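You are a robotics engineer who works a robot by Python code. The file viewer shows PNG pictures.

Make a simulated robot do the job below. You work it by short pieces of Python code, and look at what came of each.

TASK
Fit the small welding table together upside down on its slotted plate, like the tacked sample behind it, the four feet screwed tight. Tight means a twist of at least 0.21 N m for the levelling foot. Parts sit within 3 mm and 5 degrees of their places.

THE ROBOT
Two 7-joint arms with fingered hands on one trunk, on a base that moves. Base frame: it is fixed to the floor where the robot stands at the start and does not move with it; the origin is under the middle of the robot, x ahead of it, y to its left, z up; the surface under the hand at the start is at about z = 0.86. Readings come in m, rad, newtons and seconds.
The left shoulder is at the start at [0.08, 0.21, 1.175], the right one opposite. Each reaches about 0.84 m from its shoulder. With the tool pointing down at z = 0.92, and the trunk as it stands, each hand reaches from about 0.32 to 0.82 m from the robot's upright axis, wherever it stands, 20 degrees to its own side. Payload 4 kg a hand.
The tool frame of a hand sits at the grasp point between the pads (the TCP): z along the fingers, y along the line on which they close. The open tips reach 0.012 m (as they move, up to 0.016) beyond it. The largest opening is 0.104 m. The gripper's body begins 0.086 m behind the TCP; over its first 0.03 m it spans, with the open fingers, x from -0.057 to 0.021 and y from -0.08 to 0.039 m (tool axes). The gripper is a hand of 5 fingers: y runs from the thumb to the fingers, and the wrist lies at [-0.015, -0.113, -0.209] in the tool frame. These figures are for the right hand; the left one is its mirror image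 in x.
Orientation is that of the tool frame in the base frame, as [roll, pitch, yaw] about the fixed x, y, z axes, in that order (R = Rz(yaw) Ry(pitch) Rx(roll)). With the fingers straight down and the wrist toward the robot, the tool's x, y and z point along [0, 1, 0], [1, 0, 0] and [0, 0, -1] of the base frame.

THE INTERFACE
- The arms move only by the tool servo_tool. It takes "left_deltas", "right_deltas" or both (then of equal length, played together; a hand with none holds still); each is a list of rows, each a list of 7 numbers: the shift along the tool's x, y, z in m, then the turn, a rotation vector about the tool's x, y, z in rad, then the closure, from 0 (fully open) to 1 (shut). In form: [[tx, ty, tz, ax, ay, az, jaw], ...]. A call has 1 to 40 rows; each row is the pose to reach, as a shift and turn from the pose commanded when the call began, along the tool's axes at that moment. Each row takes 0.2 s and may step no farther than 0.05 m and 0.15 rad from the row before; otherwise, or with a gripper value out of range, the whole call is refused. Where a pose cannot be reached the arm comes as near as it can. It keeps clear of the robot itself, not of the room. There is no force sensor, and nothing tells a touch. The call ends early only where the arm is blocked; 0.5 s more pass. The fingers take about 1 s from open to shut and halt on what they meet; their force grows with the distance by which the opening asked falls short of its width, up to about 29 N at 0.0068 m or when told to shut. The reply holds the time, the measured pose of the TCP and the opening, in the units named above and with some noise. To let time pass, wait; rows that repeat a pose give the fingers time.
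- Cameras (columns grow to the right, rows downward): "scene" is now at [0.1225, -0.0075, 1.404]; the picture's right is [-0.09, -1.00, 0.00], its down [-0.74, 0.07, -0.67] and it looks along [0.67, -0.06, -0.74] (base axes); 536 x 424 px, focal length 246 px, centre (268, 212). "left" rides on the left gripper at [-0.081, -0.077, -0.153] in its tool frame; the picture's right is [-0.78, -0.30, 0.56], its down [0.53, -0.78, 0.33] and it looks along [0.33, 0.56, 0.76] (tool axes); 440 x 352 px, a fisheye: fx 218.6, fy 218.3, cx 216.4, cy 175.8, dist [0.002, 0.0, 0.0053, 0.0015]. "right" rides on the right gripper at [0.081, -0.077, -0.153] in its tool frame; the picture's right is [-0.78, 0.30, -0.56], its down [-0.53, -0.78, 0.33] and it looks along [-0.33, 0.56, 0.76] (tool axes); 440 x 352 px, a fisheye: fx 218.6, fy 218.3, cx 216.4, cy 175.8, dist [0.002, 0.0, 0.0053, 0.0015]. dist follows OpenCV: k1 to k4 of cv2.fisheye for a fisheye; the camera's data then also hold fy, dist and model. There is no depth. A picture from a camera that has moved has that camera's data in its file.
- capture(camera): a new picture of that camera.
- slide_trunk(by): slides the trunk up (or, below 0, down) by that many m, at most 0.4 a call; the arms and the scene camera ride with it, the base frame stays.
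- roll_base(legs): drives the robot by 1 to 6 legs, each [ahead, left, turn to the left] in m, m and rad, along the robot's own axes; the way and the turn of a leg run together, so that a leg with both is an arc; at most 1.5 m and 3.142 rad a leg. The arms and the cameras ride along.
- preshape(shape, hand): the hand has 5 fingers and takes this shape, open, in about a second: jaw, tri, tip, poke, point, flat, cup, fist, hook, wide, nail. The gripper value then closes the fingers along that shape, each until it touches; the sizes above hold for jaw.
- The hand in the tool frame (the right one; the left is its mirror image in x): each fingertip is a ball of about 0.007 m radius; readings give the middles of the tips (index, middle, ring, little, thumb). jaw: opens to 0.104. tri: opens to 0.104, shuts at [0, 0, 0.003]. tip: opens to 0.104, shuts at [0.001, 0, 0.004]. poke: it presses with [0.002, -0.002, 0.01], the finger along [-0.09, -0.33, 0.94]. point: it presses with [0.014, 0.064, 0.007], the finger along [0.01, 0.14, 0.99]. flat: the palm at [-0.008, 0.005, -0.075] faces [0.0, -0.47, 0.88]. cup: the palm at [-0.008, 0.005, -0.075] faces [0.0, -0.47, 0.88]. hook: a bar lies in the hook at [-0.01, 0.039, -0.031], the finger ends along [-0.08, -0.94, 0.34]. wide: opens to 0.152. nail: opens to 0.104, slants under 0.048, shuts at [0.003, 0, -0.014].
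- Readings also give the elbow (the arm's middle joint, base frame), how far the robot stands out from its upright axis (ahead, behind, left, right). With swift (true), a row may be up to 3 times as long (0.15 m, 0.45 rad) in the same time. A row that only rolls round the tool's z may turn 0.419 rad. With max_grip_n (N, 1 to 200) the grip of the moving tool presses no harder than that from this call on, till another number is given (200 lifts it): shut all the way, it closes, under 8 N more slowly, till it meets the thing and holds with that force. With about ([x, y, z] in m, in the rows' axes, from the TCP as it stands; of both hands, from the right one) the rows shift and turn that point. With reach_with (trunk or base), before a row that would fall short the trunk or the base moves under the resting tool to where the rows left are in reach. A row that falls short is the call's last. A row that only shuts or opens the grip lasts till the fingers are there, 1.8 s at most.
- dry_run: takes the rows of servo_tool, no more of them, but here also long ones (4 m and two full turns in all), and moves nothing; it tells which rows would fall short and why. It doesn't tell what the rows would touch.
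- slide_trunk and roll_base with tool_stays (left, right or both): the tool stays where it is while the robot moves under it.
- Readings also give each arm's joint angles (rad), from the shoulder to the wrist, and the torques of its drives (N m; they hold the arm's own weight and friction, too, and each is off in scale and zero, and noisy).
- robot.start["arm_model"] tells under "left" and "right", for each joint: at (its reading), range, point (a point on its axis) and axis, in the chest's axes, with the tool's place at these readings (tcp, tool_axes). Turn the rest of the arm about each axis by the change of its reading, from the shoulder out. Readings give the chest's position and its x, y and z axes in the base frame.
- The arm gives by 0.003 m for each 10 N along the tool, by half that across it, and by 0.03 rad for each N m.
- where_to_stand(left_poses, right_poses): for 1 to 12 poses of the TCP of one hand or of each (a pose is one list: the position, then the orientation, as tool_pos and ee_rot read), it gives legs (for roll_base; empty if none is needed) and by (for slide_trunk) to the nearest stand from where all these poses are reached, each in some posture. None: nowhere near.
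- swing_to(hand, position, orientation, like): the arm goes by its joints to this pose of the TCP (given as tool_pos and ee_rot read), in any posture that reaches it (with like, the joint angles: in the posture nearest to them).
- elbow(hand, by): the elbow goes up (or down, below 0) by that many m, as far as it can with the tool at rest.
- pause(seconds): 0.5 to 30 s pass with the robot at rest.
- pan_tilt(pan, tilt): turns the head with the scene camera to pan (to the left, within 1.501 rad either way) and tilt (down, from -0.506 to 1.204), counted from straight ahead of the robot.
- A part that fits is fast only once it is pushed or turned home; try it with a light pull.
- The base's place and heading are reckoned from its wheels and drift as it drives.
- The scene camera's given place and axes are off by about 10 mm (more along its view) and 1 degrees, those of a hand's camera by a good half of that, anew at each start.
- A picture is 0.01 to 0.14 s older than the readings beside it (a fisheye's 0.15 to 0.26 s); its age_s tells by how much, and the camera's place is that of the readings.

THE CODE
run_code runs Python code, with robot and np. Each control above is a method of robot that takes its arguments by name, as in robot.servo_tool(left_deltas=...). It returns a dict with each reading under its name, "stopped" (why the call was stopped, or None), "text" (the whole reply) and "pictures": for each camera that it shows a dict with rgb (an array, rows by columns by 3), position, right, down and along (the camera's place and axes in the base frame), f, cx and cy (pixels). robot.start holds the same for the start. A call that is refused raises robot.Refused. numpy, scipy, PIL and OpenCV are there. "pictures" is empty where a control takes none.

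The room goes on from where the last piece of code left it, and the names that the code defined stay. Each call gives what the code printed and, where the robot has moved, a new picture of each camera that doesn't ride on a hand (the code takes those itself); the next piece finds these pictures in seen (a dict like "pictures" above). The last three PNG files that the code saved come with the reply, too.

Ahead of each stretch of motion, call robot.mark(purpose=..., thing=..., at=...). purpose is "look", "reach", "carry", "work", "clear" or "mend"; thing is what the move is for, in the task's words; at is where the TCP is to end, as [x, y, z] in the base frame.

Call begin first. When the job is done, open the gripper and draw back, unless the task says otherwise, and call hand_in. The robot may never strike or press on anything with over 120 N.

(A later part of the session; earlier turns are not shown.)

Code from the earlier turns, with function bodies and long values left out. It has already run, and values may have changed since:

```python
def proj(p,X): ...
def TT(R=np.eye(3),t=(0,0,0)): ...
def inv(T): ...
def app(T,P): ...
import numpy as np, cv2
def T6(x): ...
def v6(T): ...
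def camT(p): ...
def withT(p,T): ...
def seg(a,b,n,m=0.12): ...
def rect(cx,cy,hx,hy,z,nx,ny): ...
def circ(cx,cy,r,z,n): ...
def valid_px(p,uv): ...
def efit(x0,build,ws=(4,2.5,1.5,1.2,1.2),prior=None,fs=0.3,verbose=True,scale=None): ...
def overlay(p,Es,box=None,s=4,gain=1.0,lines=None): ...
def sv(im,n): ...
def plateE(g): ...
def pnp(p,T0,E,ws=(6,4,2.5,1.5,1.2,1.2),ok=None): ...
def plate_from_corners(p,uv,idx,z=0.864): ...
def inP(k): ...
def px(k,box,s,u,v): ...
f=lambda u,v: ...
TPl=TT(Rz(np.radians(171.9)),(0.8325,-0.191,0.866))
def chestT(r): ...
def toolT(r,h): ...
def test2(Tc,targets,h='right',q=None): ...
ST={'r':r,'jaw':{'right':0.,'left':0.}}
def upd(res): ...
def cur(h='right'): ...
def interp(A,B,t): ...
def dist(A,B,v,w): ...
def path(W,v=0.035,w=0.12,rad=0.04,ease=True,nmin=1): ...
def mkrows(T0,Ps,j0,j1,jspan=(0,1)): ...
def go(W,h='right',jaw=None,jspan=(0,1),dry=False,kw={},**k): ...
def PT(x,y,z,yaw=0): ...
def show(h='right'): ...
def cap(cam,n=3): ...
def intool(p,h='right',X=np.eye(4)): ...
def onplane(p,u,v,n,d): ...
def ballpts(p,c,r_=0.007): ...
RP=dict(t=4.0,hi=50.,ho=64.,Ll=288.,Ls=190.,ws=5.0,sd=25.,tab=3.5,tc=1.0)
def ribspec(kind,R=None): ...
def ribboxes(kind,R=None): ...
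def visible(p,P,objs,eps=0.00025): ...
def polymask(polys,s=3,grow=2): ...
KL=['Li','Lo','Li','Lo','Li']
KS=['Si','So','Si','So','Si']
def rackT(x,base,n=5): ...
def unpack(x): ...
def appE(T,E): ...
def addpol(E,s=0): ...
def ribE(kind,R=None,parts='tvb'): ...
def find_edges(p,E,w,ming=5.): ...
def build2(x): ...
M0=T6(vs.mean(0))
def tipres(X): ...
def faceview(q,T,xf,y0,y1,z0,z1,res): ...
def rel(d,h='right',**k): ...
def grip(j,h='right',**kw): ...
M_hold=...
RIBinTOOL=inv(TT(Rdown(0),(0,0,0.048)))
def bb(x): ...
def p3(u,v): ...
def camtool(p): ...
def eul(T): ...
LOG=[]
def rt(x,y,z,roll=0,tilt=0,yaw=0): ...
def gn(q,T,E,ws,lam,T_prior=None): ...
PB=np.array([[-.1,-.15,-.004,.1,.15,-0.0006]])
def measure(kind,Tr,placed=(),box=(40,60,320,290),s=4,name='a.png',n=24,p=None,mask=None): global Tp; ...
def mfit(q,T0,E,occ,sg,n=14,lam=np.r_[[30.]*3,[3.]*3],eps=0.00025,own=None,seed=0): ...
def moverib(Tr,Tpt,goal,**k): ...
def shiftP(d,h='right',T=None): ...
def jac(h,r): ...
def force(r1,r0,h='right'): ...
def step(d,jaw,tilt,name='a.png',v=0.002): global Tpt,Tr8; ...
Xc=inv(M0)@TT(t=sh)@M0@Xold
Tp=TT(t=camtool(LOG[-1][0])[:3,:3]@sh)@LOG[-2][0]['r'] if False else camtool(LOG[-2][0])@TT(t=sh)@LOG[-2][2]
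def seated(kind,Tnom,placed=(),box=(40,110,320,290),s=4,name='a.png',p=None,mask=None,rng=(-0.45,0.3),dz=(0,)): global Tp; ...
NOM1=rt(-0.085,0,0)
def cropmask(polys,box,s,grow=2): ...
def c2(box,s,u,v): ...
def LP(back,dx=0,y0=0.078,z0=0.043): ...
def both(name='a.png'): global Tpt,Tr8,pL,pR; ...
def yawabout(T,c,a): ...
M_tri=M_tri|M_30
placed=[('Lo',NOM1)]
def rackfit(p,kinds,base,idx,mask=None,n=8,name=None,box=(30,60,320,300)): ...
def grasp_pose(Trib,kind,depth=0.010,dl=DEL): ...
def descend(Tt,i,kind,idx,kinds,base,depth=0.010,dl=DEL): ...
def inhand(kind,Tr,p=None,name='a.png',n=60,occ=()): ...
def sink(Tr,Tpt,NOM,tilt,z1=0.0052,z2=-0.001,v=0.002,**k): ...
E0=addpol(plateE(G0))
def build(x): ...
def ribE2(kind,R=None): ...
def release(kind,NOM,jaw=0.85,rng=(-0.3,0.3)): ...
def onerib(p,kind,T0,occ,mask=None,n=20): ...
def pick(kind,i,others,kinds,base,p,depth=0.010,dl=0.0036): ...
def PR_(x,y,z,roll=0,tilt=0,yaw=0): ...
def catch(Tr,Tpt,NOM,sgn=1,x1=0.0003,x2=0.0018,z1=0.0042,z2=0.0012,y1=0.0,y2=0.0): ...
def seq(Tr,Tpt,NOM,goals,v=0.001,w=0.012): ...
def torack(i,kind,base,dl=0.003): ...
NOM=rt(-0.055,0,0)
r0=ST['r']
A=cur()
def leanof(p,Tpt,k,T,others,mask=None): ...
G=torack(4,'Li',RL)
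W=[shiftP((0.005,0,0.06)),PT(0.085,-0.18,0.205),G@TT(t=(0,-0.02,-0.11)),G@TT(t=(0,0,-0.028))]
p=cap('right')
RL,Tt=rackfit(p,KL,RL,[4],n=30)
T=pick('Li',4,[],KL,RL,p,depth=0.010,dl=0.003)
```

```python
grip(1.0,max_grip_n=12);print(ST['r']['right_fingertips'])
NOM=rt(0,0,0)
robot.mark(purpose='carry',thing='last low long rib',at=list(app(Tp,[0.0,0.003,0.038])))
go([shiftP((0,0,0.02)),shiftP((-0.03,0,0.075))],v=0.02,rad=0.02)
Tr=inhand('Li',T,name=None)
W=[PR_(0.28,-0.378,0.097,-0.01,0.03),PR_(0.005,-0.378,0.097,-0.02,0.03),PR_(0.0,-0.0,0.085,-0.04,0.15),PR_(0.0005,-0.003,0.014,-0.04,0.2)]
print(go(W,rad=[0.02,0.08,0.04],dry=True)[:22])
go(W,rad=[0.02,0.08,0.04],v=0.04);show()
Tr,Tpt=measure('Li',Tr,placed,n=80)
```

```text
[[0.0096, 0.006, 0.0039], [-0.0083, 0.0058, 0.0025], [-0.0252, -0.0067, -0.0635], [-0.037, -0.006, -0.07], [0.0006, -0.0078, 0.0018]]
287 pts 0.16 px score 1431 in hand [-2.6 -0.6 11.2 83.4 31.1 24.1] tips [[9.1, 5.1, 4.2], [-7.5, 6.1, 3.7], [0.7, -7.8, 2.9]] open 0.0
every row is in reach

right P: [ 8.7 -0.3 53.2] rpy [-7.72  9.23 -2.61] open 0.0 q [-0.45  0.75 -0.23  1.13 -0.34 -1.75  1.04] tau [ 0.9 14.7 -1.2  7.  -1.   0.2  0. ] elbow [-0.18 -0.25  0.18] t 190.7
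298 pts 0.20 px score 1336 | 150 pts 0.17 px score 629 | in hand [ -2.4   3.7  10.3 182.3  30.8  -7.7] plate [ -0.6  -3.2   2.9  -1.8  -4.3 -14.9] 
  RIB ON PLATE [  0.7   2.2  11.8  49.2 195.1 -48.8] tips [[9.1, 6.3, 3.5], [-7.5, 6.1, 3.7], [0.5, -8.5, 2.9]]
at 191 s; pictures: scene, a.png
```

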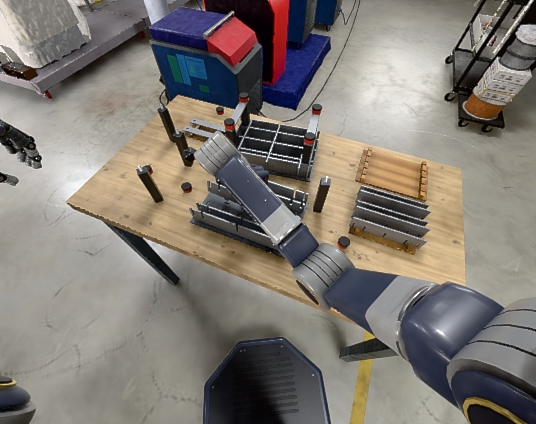

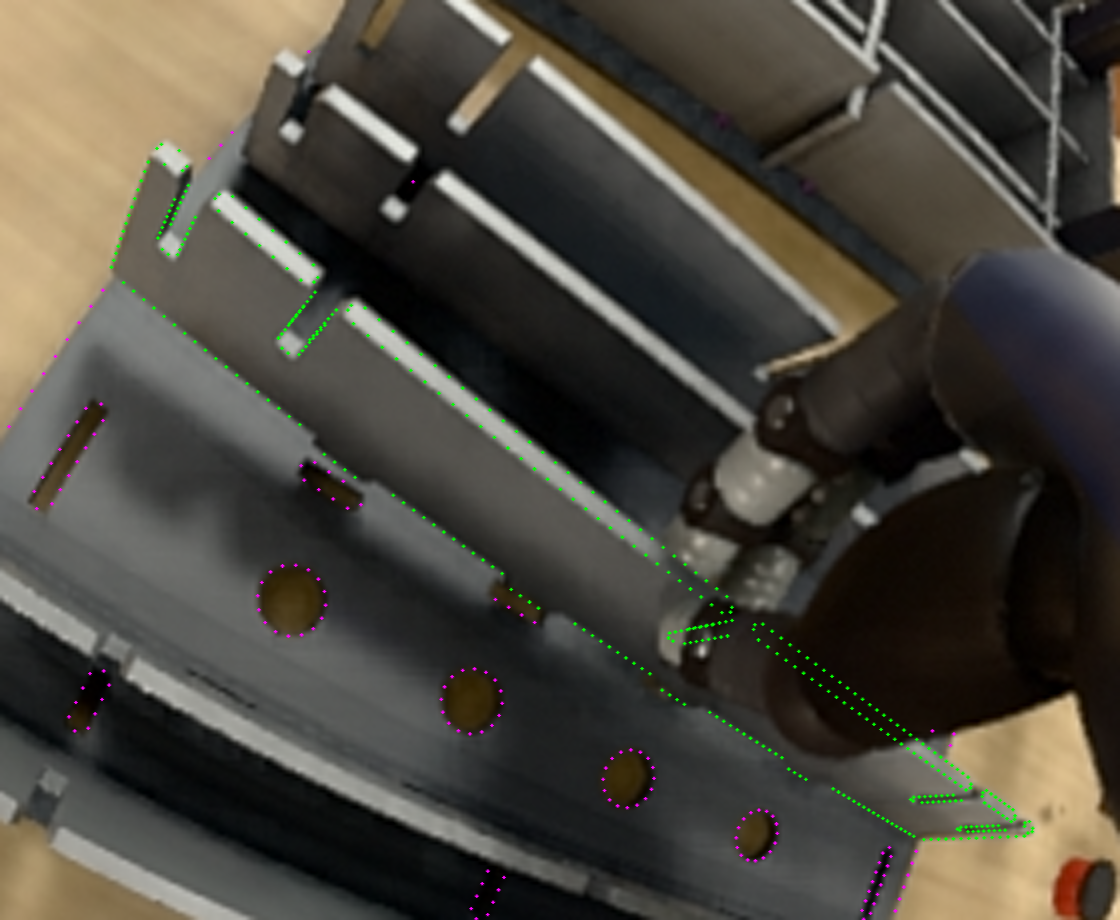

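```python
lib10 = r'''
def ribE3(kind):
    """upper edges of a placed rib, for any side of view"""
    E=ribE2(kind);return E[E[:,2]>0.012]
def reffit(qt,Tpt,placed,held,n=6,extra=None):
    Es=[appE(T,ribE3(k)) for k,T in placed if k[0] in 'LS'];E=np.vstack([E0]+Es+([extra] if extra is not None else []));isP=np.arange(len(E))<len(E0)
    def vs(T):
        Ew=appE(T,E);ob=[(T@Tk,objboxes(k)) for k,Tk in placed]
        v=visible(qt,Ew,held,eps=-0.0015)&visible(qt,Ew,ob)
        v[isP]&=visible(qt,Ew[isP],ob,eps=-0.0012);return v&valid_px(qt,proj(qt,Ew[:,:3]))
    rng=np.random.default_rng(0);lam=np.r_[[30.]*3,[30.]*3];v=vs(Tpt);best=None
    for i in range(n):
        T=(Tpt if best is None or i%2 else best[0])@T6(rng.normal(size=6)*np.r_[[0.002]*3,[0.005]*3]*(i>1))
        c=gn(qt,T,E[v],(1.5,1.2) if i==0 else (4,3,2,1.5,1.2),lam,Tpt)
        if best is None or c[1]>best[1]:best=c
    v=vs(best[0]);c=gn(qt,best[0],E[v],(1.5,1.2,1.2),lam,Tpt)
    return c[0],appE(c[0],E[v]),'%d pts %.2f px'%(c[2],c[3])
def objboxes(k): return ribboxes(k)
def measure(kind,Tr,placed=(),box=(40,60,320,290),s=4,name='a.png',n=40,p=None,mask=None,nom=None):
    global Tp
    p=p or cap('right');p['mask']=M_hold if mask is None else mask;qt=withT(p,M0@Xc);E=ribE2(kind);B=ribboxes(kind)
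    Tpt=inv(camtool(p))@Tp
    objs=lambda:[(Tpt@T,objboxes(k)) for k,T in placed]
    Tpt,_,s2=reffit(qt,Tpt,placed,[(Tr,B)],n=10)
    Tr,vis,s1=mfit(qt,Tr,E,[(Tpt,PB)]+objs(),np.r_[[0.0015]*3,0.02,0.04,0.015],n=n,own=B)
    Tpt,Ev,s2=reffit(qt,Tpt,placed,[(Tr,B)],n=1)
    Tp=camtool(p)@Tpt;nom=NOM if nom is None else nom
    print(s1,'|',s2,'| in hand',eul(inv(RIBinTOOL)@Tr),'plate',eul(inv(TPl)@Tp),'\n  RIB vs place',eul(inv(Tpt@nom)@Tr),'tips',(np.array(p['r']['right_fingertips'])[[0,1,4]]*1000).round(1).tolist())
    if name: sv(overlay(qt,[appE(Tr,E)[vis],Ev[::2]],box,s,gain=1.3),name)
    LOG.append((p,Tr,Tpt,kind))
    return Tr,Tpt
'''
exec(lib10)
Tr,Tpt=measure('Li',Tr,placed,p=LOG[-1][0],name=None)
moverib(Tr,Tpt,NOM@rt(0.0003,0,0.006,0.002,0.195,0),v=0.004,w=0.04)
Tr,Tpt=measure('Li',Tr,placed,name=None)
```

```text
298 pts 0.20 px score 1335 | 1004 pts 0.41 px | in hand [ -2.4   3.7  10.3 182.3  30.8  -7.7] plate [ -0.6  -3.3   3.1  -0.4 -11.9 -15.4] 
  RIB vs place [  0.7   2.4  11.5  47.4 202.6 -48.6] tips [[9.1, 6.3, 3.5], [-7.5, 6.1, 3.7], [0.5, -8.5, 2.9]]
  asked [  0.5   0.2   5.6 -12.2 -53.3 -38.8] got [  0.8   1.2   6.  -11.4 -48.3 -40.6]
294 pts 0.19 px score 1323 | 1002 pts 0.43 px | in hand [ -2.4   4.4  10.3 200.1  30.4 -10.6] plate [ -2.1  -2.7   4.8   0.8  -7.9 -14. ] 
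  RIB vs place [  1.2   0.6   5.6  22.7 193.7  -4. ] tips [[9.1, 6.3, 3.5], [-7.5, 6.1, 3.7], [0.5, -8.5, 2.9]]
at 192 s; pictures: scene
```

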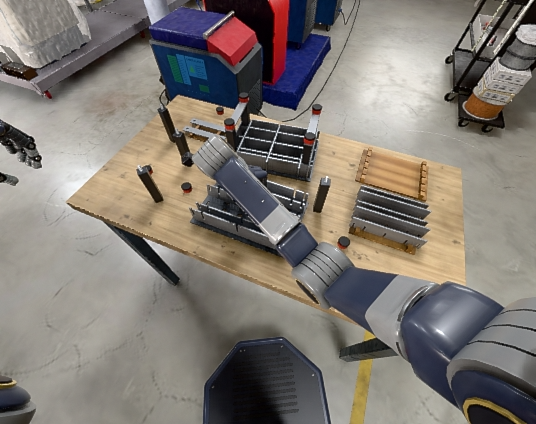

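```python
robot.mark(purpose='work',thing='last low long rib',at=list(shiftP((-0.007,0,-0.006))[:3,3]))
seq(Tr,Tpt,NOM,[(0.0004,0.0,0.0048,0.014,0.194,0.0),(0.0005,-0.0001,0.0012,0.004,0.194,0.0)],v=0.0013)
Tr,Tpt=measure('Li',Tr,placed,name=None)
```

```text
asked [  0.8   0.    4.5   0.4 -19.1  -1. ] got [  1.4   0.6   3.6   5.  -18.8   3.1] F [-0.1 -0.3  1. ]
271 pts 0.22 px score 1220 | 956 pts 0.46 px | in hand [ -3.1   4.3  10.3 199.8  46.7  -8.1] plate [ -1.8  -3.    2.8   1.7 -11.2 -13.6] 
  RIB vs place [  0.6  -0.3   1.6   1.8 213.7  -0.7] tips [[9.1, 6.3, 3.5], [-7.5, 6.1, 3.7], [0.5, -8.5, 2.9]]
at 193 s; pictures: scene
```

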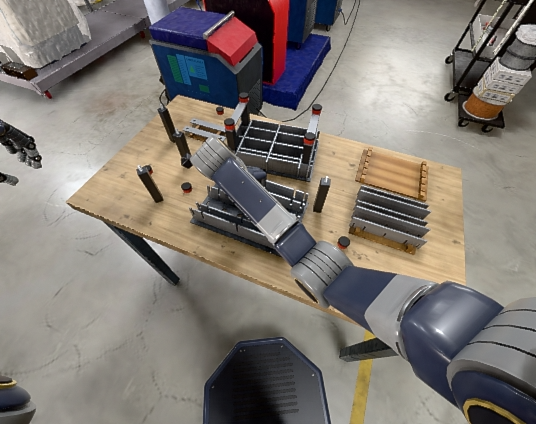

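```python
r0=ST['r'];moverib(Tr,Tpt,NOM@rt(0,0,-0.002,0,0.005,0),v=0.003,w=0.06);print(force(ST['r'],r0))
Tr,Tpt=measure('Li',Tr,placed,name=None)
e_=eul(inv(Tpt@NOM)@Tr);assert abs(e_[4])<45 and e_[2]<1
robot.mark(purpose='clear',thing='last low long rib',at=list(shiftP((0,0,0.07))[:3,3]))
e_=release('Li',NOM,jaw=0.87)
placed.append(('Li',NOM))
def survey(p,Tpt,mask=None,items=None):
    """fit each placed rib alone against the plate"""
    p['mask']=M_tri if mask is None else mask;qt=withT(p,M0@Xc);out=[]
    for j,(k,T) in enumerate(placed):
        if k[0] not in 'LS' or (items is not None and j not in items): out.append((k,T));continue
        E=ribE3(k);v=visible(qt,appE(Tpt@T,E),[(Tpt@T2,objboxes(k2)) for k2,T2 in placed])
        c=gn(qt,Tpt@T,E[v],(2.5,2,1.5,1.2),np.r_[600.,600,5000,1000,300,100]);print(' ',k,(T[:2,3]*1000).round(1),eul(inv(Tpt@T)@c[0]),c[2],round(c[3],2));out.append((k,inv(Tpt)@c[0]))
    return out
_=survey(LOG[-1][0],LOG[-1][2])
```

```text
asked [   1.2   -7.8    3.7 -204.6    0.8   41.1] got [  -0.1   -8.1    3.  -208.2   -1.6   40.6]
[ 0.8 -0.  -4.8]
275 pts 0.19 px score 1274 | 1009 pts 0.41 px | in hand [ -3.1   4.3  10.3 202.4  53.4  -9.9] plate [ -1.1  -2.8   3.7   1.9 -19.3 -10.9] 
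  RIB vs place [ 0.3  0.2 -0.4  0.1 17.5 -2.6] tips [[9.1, 6.3, 3.5], [-9.5, 5.9, 4.1], [-0.4, -8.8, 3.3]]
229 pts 0.20 px score 1126 | 193 pts 0.19 px score 742 | in hand [ -3.5   4.   12.  207.8  54.8  -9.4] plate [ -2.6  -2.9   3.3   4.   -4.8 -15.5] 
  RIB vs its place [ 0.5  0.  -0.6  2.9  3.3  0.8] tips [[8.6, 14.3, 4.4], [-8.6, 14.4, 3.8], [-0.1, -14.5, 2.7]]
  Lo [-85.   0.] [ 0.1 -0.6  0.  -0.   0.8 -0.2] 246 0.32
  Li [55.  0.] [ 0.2 -0.4 -0.   0.  -0.  -1.6] 147 0.22
  Lo [85.  0.] [ 0.4  0.2  0.  -0.  -0.  -0.7] 153 0.19
  Li [-55.   0.] [-0.5 -0.5 -0.  -0.1 -0.2 -0.6] 279 0.19
  Li [0. 0.] [ 0.5 -0.1 -0.1  0.1 -0.1  0.9] 209 0.26
at 196 s; pictures: scene
```

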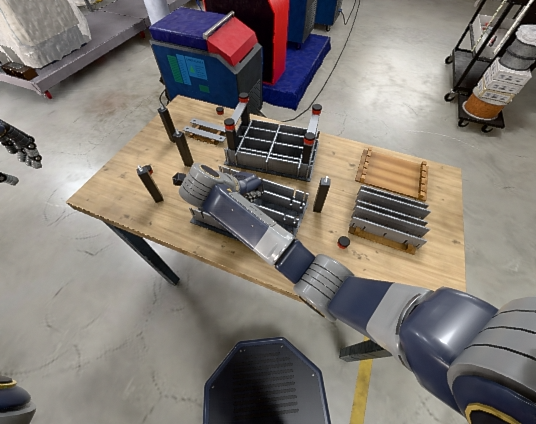

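```python
for j,(dx,dy) in enumerate([(0.1,-0.4),(0.2,-0.4),(0.3,0.2),(-0.4,-0.4),(0.4,0)]): placed[j]=(placed[j][0],placed[j][1]@TT(t=(dx/1000,dy/1000,0)))
RS=TPl@rt(0.0595,-0.376,0.0112,0,0,-0.012)
G=torack(1,'So',RS,dl=0)
robot.mark(purpose='reach',thing='first tall cross rib',at=list(G[:3,3]))
go([shiftP((0,0,0.02))],v=0.012)
W=[shiftP((0,0,0.06)),PT(0.0,-0.2,0.15),G@TT(t=(0,-0.02,-0.085)),G@TT(t=(0,0,-0.028))]
print(go(W,rad=[0.03,0.1,0.05],dry=True)[:22])
go(W,rad=[0.03,0.1,0.05],v=0.04,jaw=0.85,jspan=(0.3,0.6));show()
p=cap('right');RS,Tt=rackfit(p,KS,RS,range(5),n=30,name='a.png')
```

```text
every row is in reach

off target (tool axes) [ 0.0023  0.0006  0.0015 -0.0016 -0.001  -0.0022]
right P: [  90.1 -374.    86.6] rpy [-0.06 -0.09 -0.56] open 15.5 q [ 0.34  0.18  0.14  1.99 -0.04 -1.52  0.01] tau [ 0.6  7.5 -1.8  6.  -0.1  1.   0.1] elbow [-0.26 -0.39  0.11] t 201.5
rack 431 pts 0.22 px score 2194 [  59.  -376.8   12.     2.6    5.1   -8.9]
at 202 s; pictures: scene, a.png
```

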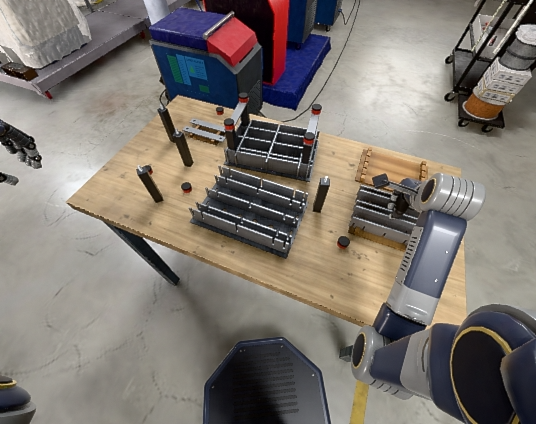

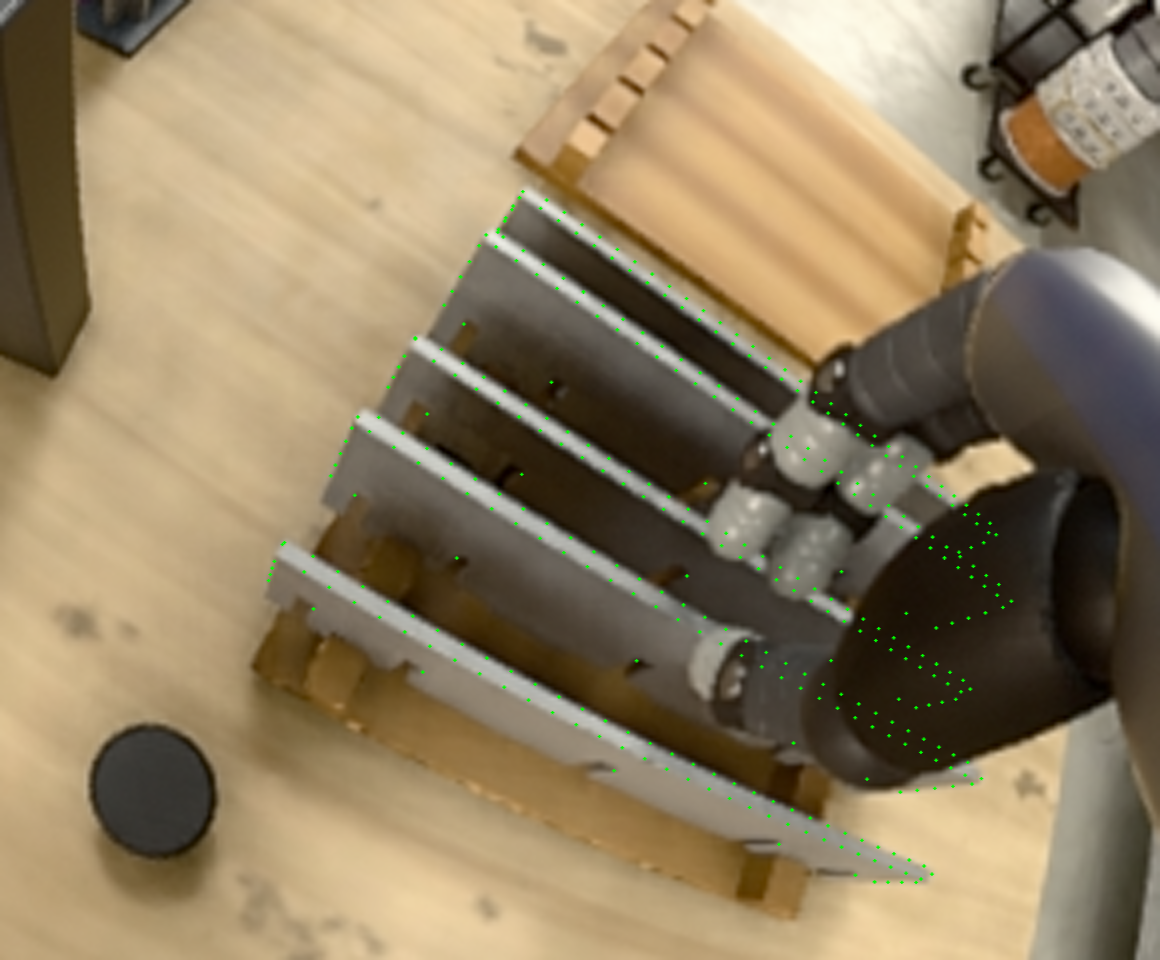

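```python
T=pick('So',1,[0,2,3,4],KS,RS,p,depth=0.0075,dl=-0.0015)
```

```text
rib 77 pts 0.14 px score 416 [ 0.5 -0.1  0.2 -0.3 -8.6 -0.3]
rib 77 pts 0.18 px score 405 [ 0.5 -1.4 -1.   0.6 -5.6 -1.1]
left to go [-0.9  0.2  2.  -7.1  1.1  3. ]
right P: [  89.9 -380.3   64. ] rpy [-0.06 -0.09 -0.56] open 15.5 q [ 0.34  0.13  0.14  1.96 -0.02 -1.44  0.  ] tau [ 0.4  5.8 -1.6  6.2  0.   1.   0. ] elbow [-0.27 -0.39  0.11] t 202.4
at 202 s; pictures: scene
```

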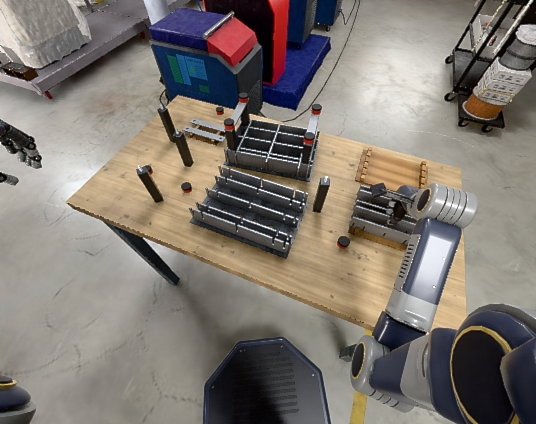

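```python
A=cur();go([A@TT(t=(-0.0005,0,0.0018))],nmin=1);print(eul(inv(A)@cur()))
grip(1.0,max_grip_n=12)
NOM=rt(0,-0.135,0,0,0,np.pi/2)
robot.mark(purpose='carry',thing='first tall cross rib',at=list(app(Tp,[0.0,-0.135,0.053])))
go([shiftP((0,0,0.08))],v=0.02);show()
Tr=inhand('So',T,n=40)
```

```text
[ 1.4 -1.   2.7  0.  -0.   0. ]
off target (tool axes) [-0.0021  0.0004 -0.0027  0.     -0.      0.    ]
right P: [  89.4 -380.9  143.5] rpy [-0.06 -0.09 -0.56] open 2.3 q [ 0.36  0.34  0.14  2.06 -0.04 -1.74 -0.03] tau [ 0.4  9.  -1.8  6.  -0.   1.4  0.1] elbow [-0.21 -0.39  0.12] t 206.1
192 pts 0.17 px score 899 in hand [ -2.7   1.3  -1.9  10.8  43.3 -36. ] tips [[7.4, 6.9, 3.3], [-8.5, 6.3, 4.4], [0.1, -8.8, 1.2]] open 0.0023
at 206 s; pictures: scene, a.png
```

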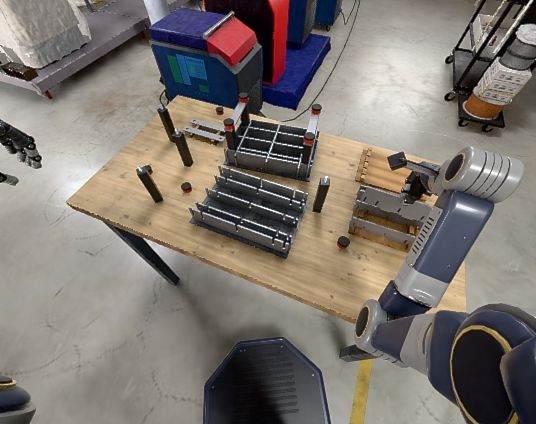

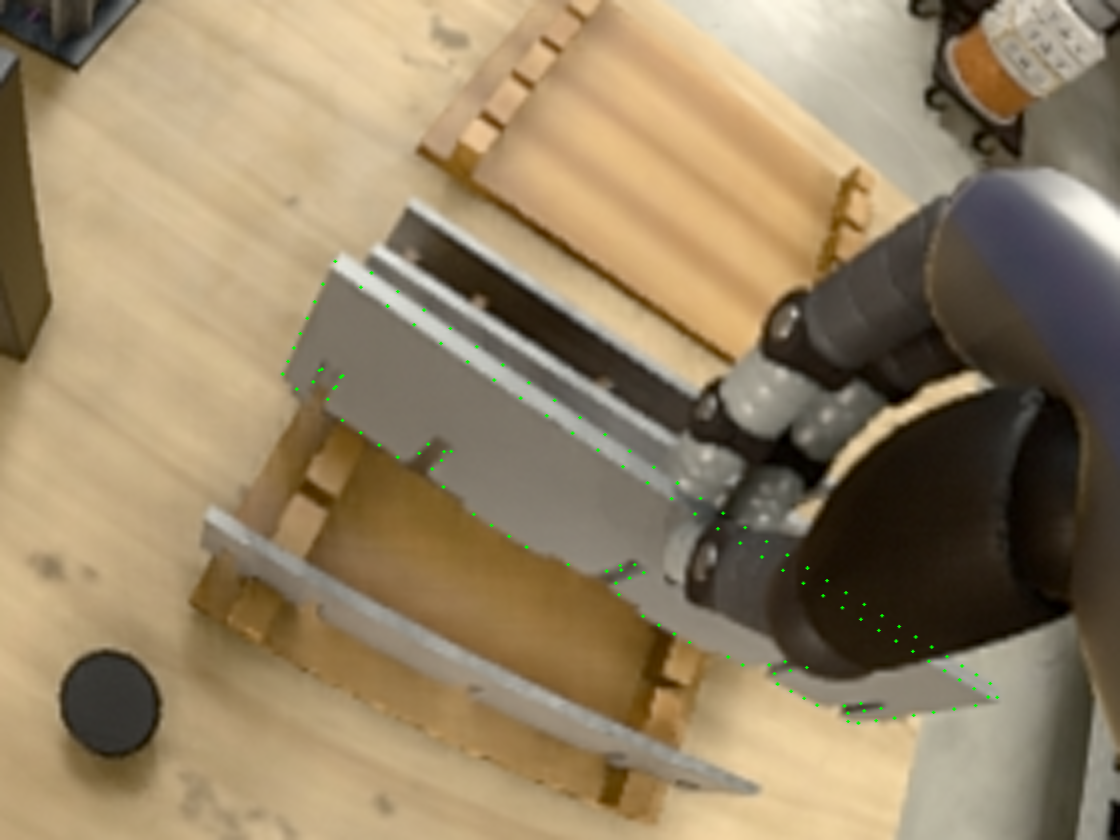

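```python
W=[PR_(0.06,-0.34,0.15,0,0.03,0.3),PR_(0.0,-0.17,0.172,0,0.02,1.35),PR_(0.0,-0.133,0.14,0,0.0,np.pi/2),PR_(0.0,-0.135,0.068,0,0,np.pi/2)]
print(go(W,rad=[0.05,0.03,0.02],dry=True)[:22])
go(W,rad=[0.05,0.03,0.02],v=0.035,w=0.11);show()
Tr,Tpt=measure('So',Tr,placed,n=60,box=(20,20,330,300))
```

```text
every row is in reach

right P: [  -3.6 -137.6  120.4] rpy [-0.92 -3.07 91.22] open 0.2 q [ 0.62  0.52 -0.7   1.8   0.9  -1.64 -0.69] tau [0.1 9.7 0.5 6.4 0.9 1.  0.1] elbow [-0.16 -0.43  0.14] t 210.3
180 pts 0.23 px score 687 | 1149 pts 0.32 px | in hand [ -4.2   1.8  -1.5  18.2  69.  -36. ] plate [ -4.1  -7.8   3.9   1.4   2.9 -13.6] 
  RIB vs place [ 4.6  0.3 66.8  3.4 15.7 -1.1] tips [[9.3, 7.4, 4.2], [-8.1, 7.5, 3.7], [0.9, -7.0, 2.8]]
at 210 s; pictures: scene, a.png
```

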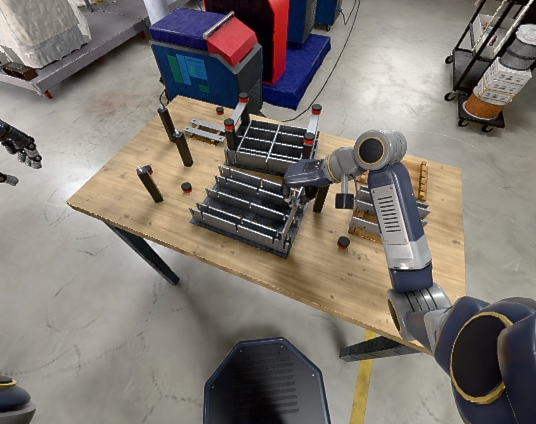

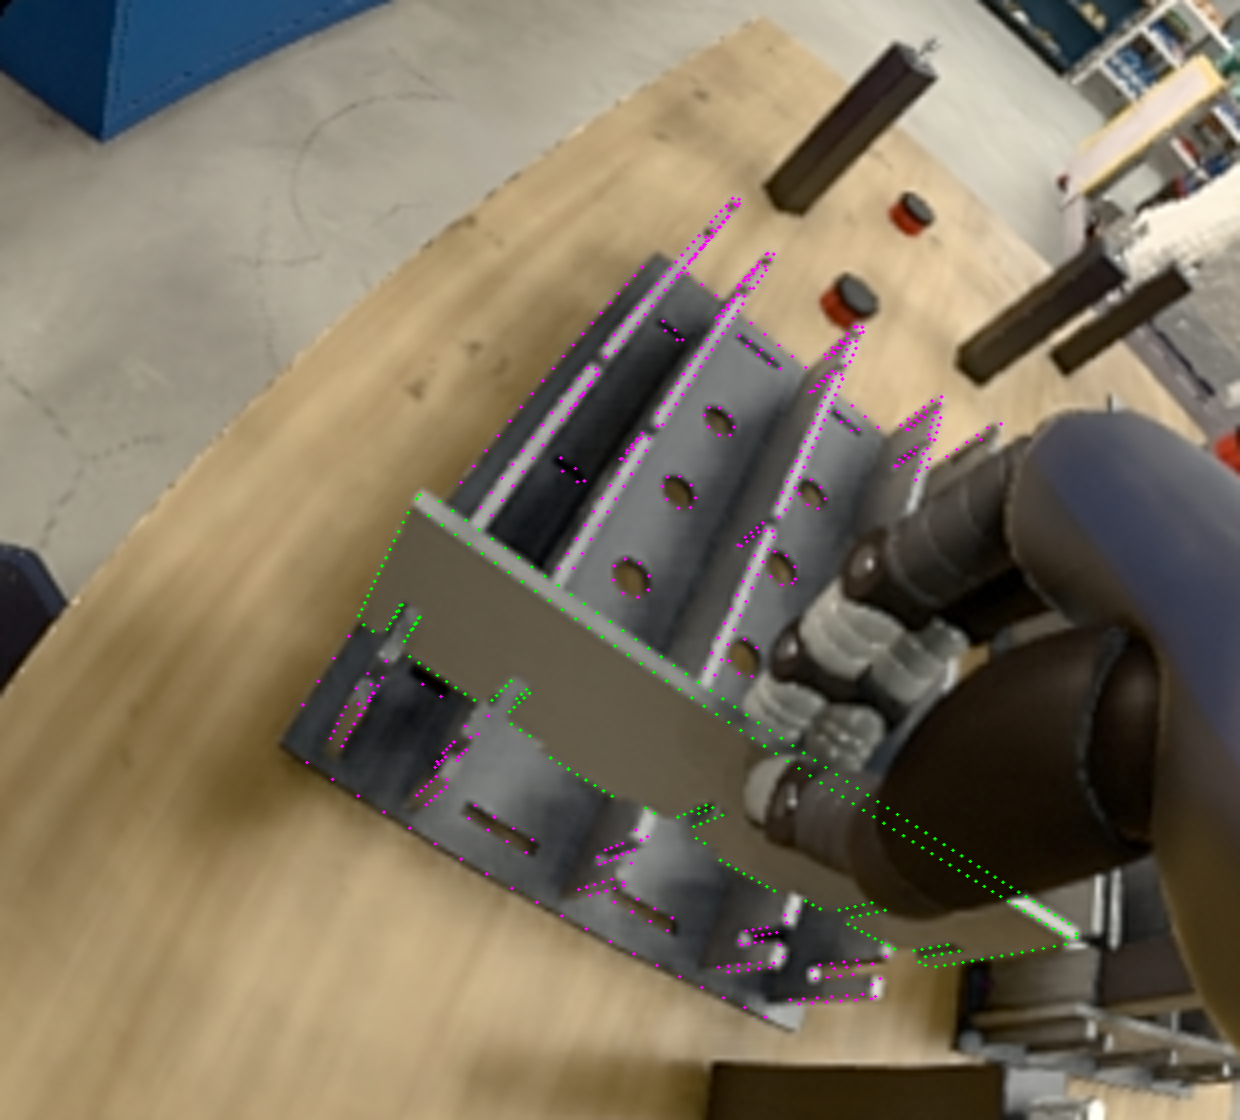

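```python
ks=['ho','Ls','sd','tab','ws'];p_,Tr_,Tpt_,kd=LOG[-1];qt=withT(p_,M0@Xc);v=visible(qt,appE(Tr_,ribE2('So')),[(Tr_,ribboxes('So'))])
def build(x):
    R=dict(RP);R.update({k:RP[k]+1000*x[i] for i,k in enumerate(ks)});return [(qt,appE(Tr_@T6(x[5:]),ribE2('So',R)),v)]
x,sd=efit(np.zeros(11),build,ws=(2,1.5,1.2),prior=lambda x:x*30);print({k:round(float(RP[k]+1000*x[i]),2) for i,k in enumerate(ks)},(sd*1000).round(2),x[5:]*1000)
sv(faceview(qt,Tr_,-0.002,-0.1,0.1,-0.012,0.064,0.00015),'b.png')
moverib(Tr,Tpt,NOM@rt(0,0,0.058,0,0.0,0),v=0.005,w=0.04)
Tr,Tpt=measure('So',Tr,placed,name=None)
```

```text
fit: ['182/326 0.19']
{'ho': 57.73, 'Ls': 189.36, 'sd': 21.99, 'tab': 4.07, 'ws': 4.91} [0.53 0.33 9.99 0.37 0.17 0.21 0.11 0.51 3.24 4.58 1.98] [  0.5225   0.0494  -1.1831  -5.6909 -16.2426  -3.5673]
  asked [  0.2  -5.8   8.5 -15.6  -3.9  -1. ] got [  0.5  -6.6   8.6 -12.   -4.    0.7]
185 pts 0.27 px score 693 | 1152 pts 0.30 px | in hand [-4.3  3.4 -2.6 33.9 77.7 -7.1] plate [ -3.9  -6.9   3.6   2.9   4.6 -13.5] 
  RIB vs place [-0.7  1.7 57.5 10.2 15.4 27.6] tips [[9.3, 7.4, 4.2], [-8.1, 7.5, 3.7], [0.9, -7.0, 2.8]]
at 212 s; pictures: scene, b.png
```

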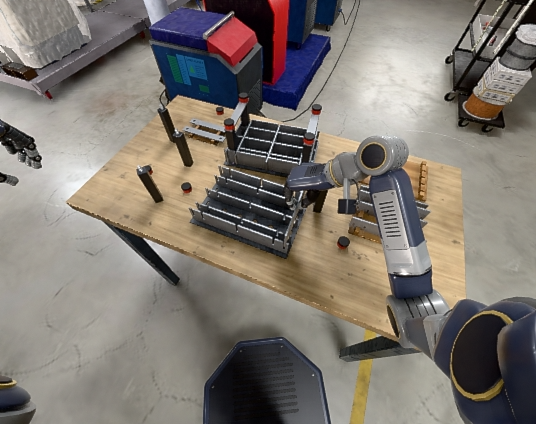

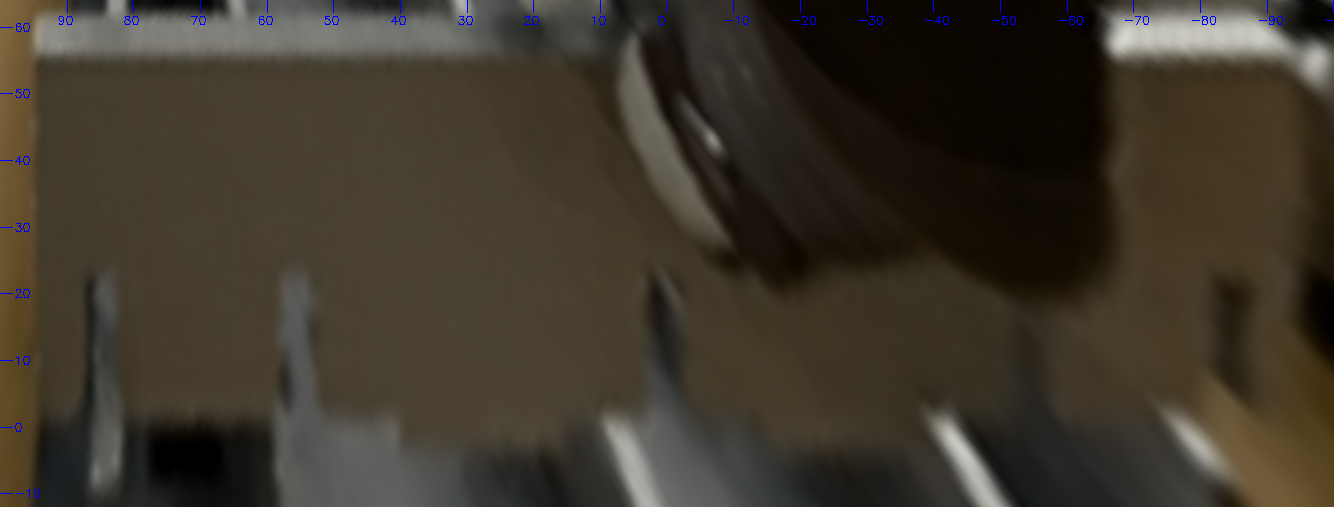

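```python
RP.update(Ls=189.6)
Tr,Tpt=measure('So',Tr,placed,p=LOG[-1][0],n=100,box=(80,120,310,290),s=6)
```

```text
185 pts 0.25 px score 698 | 1150 pts 0.30 px | in hand [-4.4  3.5 -2.5 32.7 77.5 -7.7] plate [ -3.9  -6.9   3.6   2.8   4.4 -13.5] 
  RIB vs place [-0.7  1.8 57.6  9.2 15.1 27. ] tips [[9.3, 7.4, 4.2], [-8.1, 7.5, 3.7], [0.9, -7.0, 2.8]]
at 212 s; pictures: a.png
```

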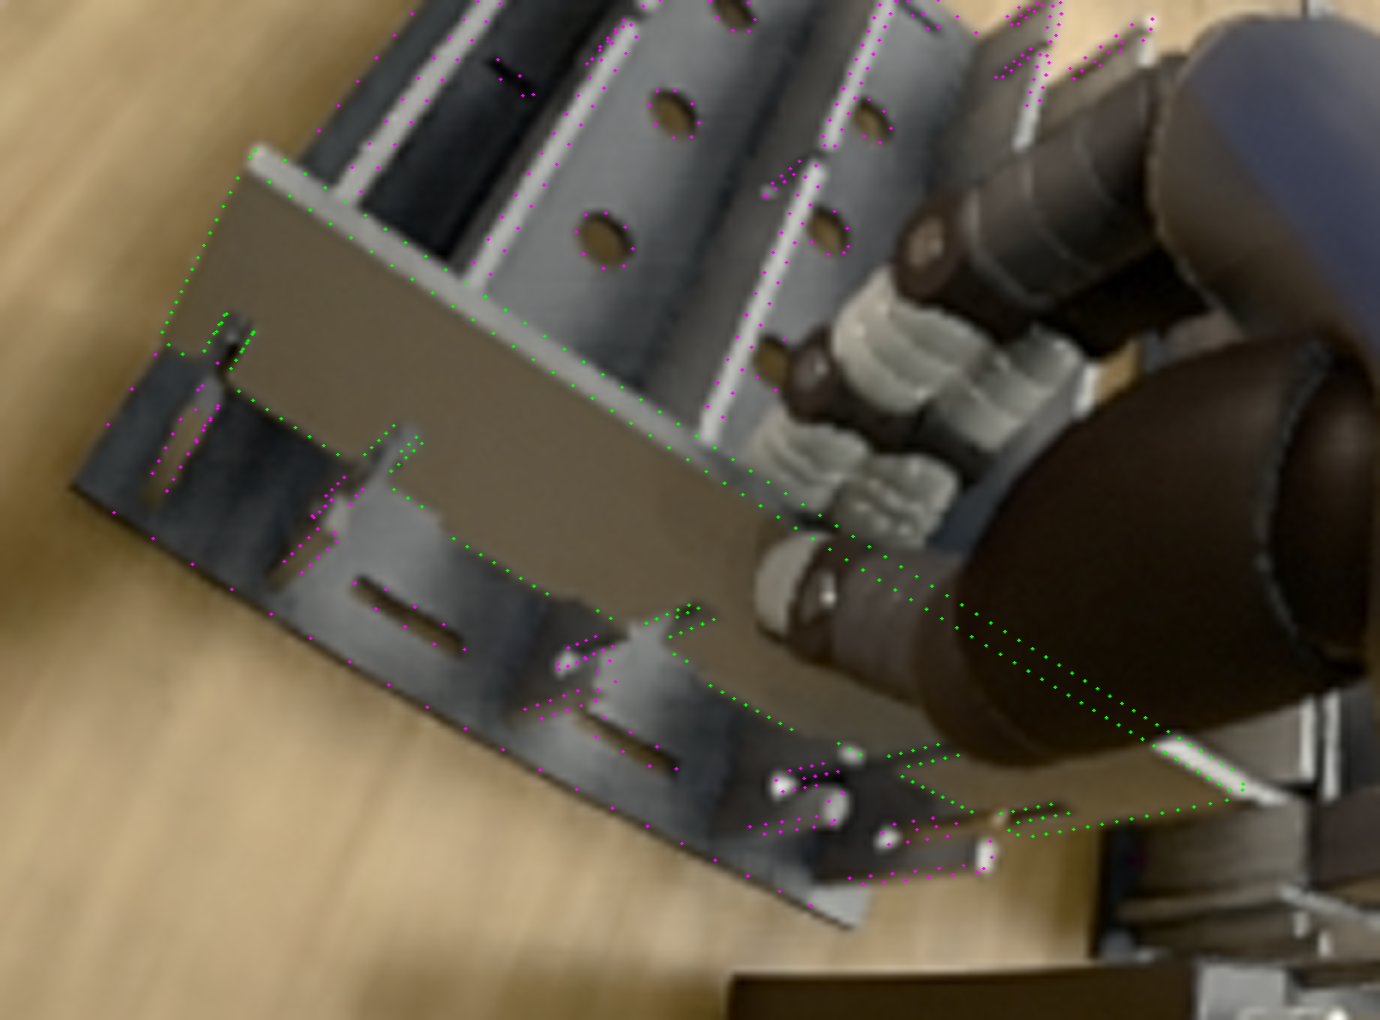

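```python
robot.mark(purpose='work',thing='first tall cross rib',at=list(app(Tp,[0.0,-0.135,0.053])))
seq(Tr,Tpt,NOM,[(0,0,0.0575,0.0,0.01,0),(0,0,0.040,0,0.01,0)],v=0.004,w=0.015)
Tr,Tpt=measure('So',Tr,placed,box=(80,120,310,290),s=4,name=None)
```

```text
asked [ -0.9  -0.7  17.6  -4.5 -10.9  26.4] got [-1.1 -0.3 16.2 -8.6 -7.5 22.5] F [-0.6  0.6  0.5]
183 pts 0.20 px score 719 | 1125 pts 0.31 px | in hand [ -5.3   3.3   0.1  40.   67.3 -36. ] plate [ -3.8  -6.5   2.4   1.1   3.1 -13.4] 
  RIB vs place [ -1.6   0.7  43.2  10.9  -7.3 -23.8] tips [[9.3, 7.4, 4.2], [-7.7, 5.6, 4.3], [0.9, -7.0, 2.8]]
at 213 s; pictures: scene
```

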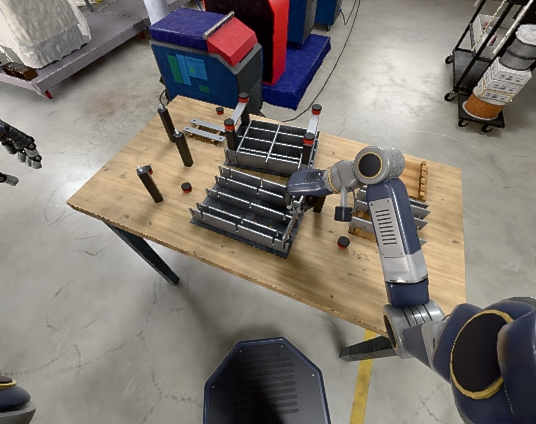

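```python
seq(Tr,Tpt,NOM,[(0,0.0002,0.042,0.003,0.0,0),(0,0.0002,0.038,0.003,0.0,0)],v=0.003,w=0.012)
Tr,Tpt=measure('So',Tr,placed,box=(80,120,310,290),s=5)
```

```text
asked [  0.1   1.6   5.3   6.7  -5.9 -24.6] got [  0.    2.8   6.3   9.5 -11.6 -19.8] F [ 0.2 -1.7  0.8]
174 pts 0.20 px score 689 | 1098 pts 0.28 px | in hand [ -5.7   4.   -1.7  39.   97.9 -77. ] plate [ -3.8  -8.4   3.    1.2   1.3 -12.3] 
  RIB vs place [  0.5   0.2  36.6   3.   28.7 -46.4] tips [[9.3, 7.4, 4.2], [-7.7, 5.6, 4.3], [0.9, -7.0, 2.8]]
at 214 s; pictures: scene, a.png
```

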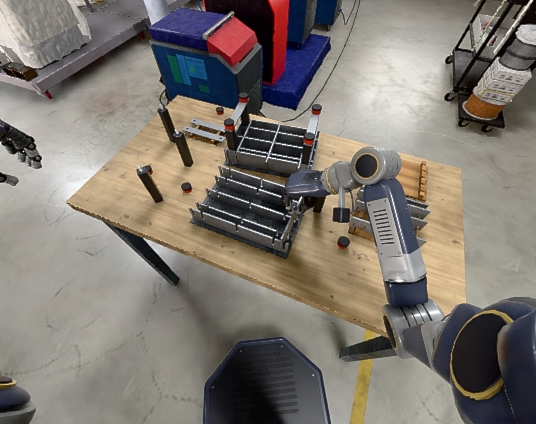

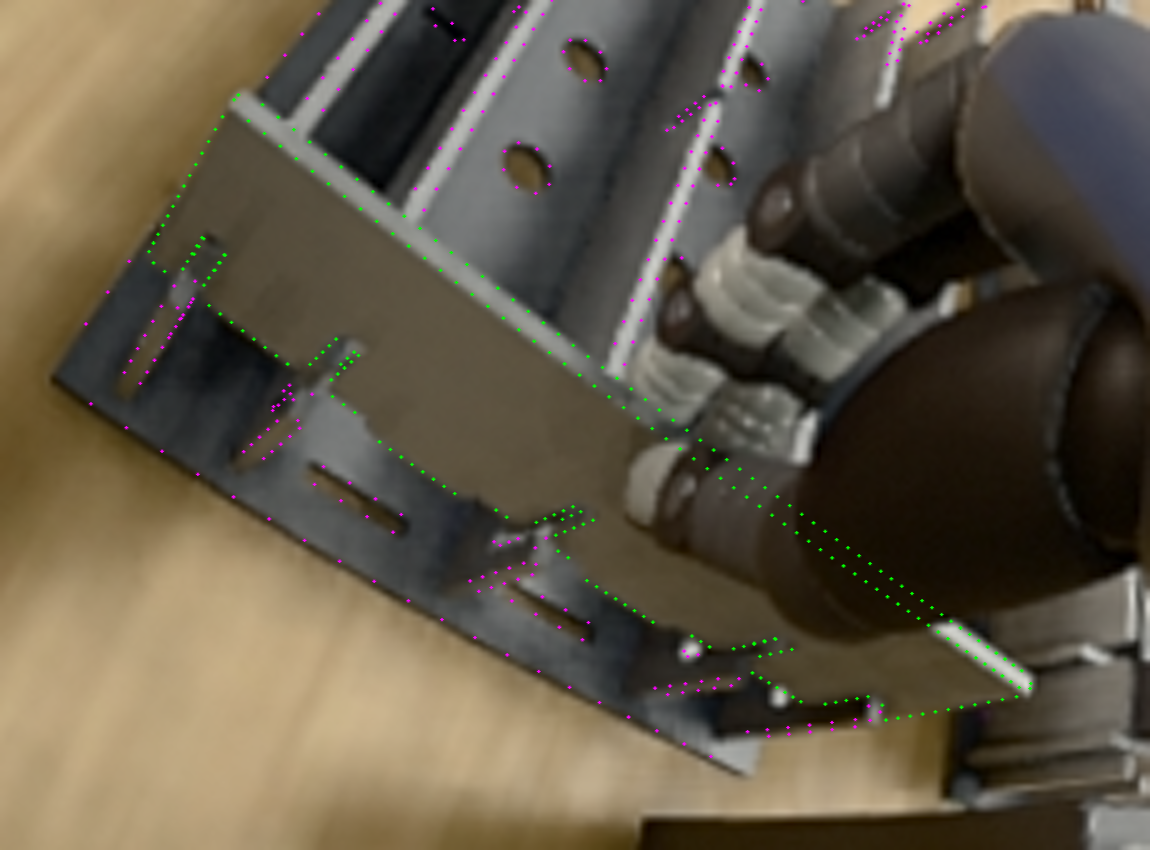

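```python
import inspect
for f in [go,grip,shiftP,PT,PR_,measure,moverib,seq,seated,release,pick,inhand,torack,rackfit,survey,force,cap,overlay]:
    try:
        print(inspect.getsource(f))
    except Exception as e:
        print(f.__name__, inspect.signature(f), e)
show('right')
```

```text
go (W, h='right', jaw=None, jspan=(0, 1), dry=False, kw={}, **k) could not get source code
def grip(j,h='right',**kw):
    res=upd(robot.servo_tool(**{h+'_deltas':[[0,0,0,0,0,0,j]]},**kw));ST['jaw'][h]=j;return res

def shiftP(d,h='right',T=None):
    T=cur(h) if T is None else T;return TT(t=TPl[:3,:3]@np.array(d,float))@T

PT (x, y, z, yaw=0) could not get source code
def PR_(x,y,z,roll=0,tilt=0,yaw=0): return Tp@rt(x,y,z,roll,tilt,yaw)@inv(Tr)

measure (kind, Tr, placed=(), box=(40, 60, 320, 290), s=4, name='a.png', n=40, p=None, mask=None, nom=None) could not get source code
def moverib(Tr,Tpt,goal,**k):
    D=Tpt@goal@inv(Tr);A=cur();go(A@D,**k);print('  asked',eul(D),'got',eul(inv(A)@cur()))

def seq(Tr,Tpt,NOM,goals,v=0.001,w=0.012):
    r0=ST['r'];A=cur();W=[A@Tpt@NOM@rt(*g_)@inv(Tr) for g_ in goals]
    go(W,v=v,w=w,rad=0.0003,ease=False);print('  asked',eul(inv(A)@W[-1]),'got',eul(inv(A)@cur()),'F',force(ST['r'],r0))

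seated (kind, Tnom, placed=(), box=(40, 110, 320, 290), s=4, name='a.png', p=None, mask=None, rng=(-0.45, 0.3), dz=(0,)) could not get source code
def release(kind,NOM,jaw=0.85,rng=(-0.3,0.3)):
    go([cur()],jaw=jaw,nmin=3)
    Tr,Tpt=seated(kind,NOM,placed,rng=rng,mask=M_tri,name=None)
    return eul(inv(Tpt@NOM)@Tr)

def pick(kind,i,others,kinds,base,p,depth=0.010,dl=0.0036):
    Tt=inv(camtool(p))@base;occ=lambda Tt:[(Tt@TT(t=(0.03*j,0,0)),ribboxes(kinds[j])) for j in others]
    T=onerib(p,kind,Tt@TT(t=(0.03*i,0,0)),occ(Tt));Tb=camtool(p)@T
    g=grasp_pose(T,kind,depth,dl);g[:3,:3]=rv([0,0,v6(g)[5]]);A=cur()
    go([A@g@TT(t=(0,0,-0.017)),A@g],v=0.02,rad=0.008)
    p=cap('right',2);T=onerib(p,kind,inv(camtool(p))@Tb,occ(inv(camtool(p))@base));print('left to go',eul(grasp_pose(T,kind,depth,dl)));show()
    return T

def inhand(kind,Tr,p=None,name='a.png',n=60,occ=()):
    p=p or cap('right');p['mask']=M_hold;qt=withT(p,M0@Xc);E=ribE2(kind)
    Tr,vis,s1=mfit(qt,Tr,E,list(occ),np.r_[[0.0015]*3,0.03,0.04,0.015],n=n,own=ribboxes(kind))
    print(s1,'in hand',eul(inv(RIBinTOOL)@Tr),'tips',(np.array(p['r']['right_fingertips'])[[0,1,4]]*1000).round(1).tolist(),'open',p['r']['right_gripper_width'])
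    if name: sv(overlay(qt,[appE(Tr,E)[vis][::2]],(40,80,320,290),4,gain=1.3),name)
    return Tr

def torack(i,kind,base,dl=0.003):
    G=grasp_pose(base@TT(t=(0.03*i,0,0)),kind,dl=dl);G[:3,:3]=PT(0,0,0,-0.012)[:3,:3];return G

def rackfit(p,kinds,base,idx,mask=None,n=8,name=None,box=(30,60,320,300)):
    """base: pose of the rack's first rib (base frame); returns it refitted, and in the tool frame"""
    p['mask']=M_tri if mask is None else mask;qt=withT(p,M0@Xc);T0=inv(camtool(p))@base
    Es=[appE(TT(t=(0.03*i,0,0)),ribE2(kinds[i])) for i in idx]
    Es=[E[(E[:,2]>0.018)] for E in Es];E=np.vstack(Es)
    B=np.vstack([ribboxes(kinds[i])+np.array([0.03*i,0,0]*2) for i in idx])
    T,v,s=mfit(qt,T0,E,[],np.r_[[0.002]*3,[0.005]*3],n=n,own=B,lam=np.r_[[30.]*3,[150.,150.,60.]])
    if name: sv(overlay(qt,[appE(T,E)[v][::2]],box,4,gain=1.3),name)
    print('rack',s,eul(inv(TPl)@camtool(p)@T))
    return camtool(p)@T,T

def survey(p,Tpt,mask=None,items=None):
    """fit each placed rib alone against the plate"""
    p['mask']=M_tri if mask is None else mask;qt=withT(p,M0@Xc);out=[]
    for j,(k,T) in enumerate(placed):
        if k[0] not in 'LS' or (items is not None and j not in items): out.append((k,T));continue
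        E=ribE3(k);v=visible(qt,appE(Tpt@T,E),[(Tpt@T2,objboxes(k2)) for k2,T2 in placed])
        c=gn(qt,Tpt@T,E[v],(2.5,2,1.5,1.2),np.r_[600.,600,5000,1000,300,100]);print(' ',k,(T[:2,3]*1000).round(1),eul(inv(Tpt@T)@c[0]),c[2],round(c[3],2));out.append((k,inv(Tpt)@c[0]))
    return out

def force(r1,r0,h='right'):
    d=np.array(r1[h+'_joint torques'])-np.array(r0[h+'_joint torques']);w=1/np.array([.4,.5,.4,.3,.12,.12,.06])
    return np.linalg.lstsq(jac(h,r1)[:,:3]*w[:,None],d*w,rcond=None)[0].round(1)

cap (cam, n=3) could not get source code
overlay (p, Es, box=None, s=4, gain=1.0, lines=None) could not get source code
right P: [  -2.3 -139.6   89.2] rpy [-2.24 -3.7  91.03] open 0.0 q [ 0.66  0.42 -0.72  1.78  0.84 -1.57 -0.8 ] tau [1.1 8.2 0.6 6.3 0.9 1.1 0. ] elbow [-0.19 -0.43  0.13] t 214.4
at 214 s; pictures: none, as the robot has not moved
```

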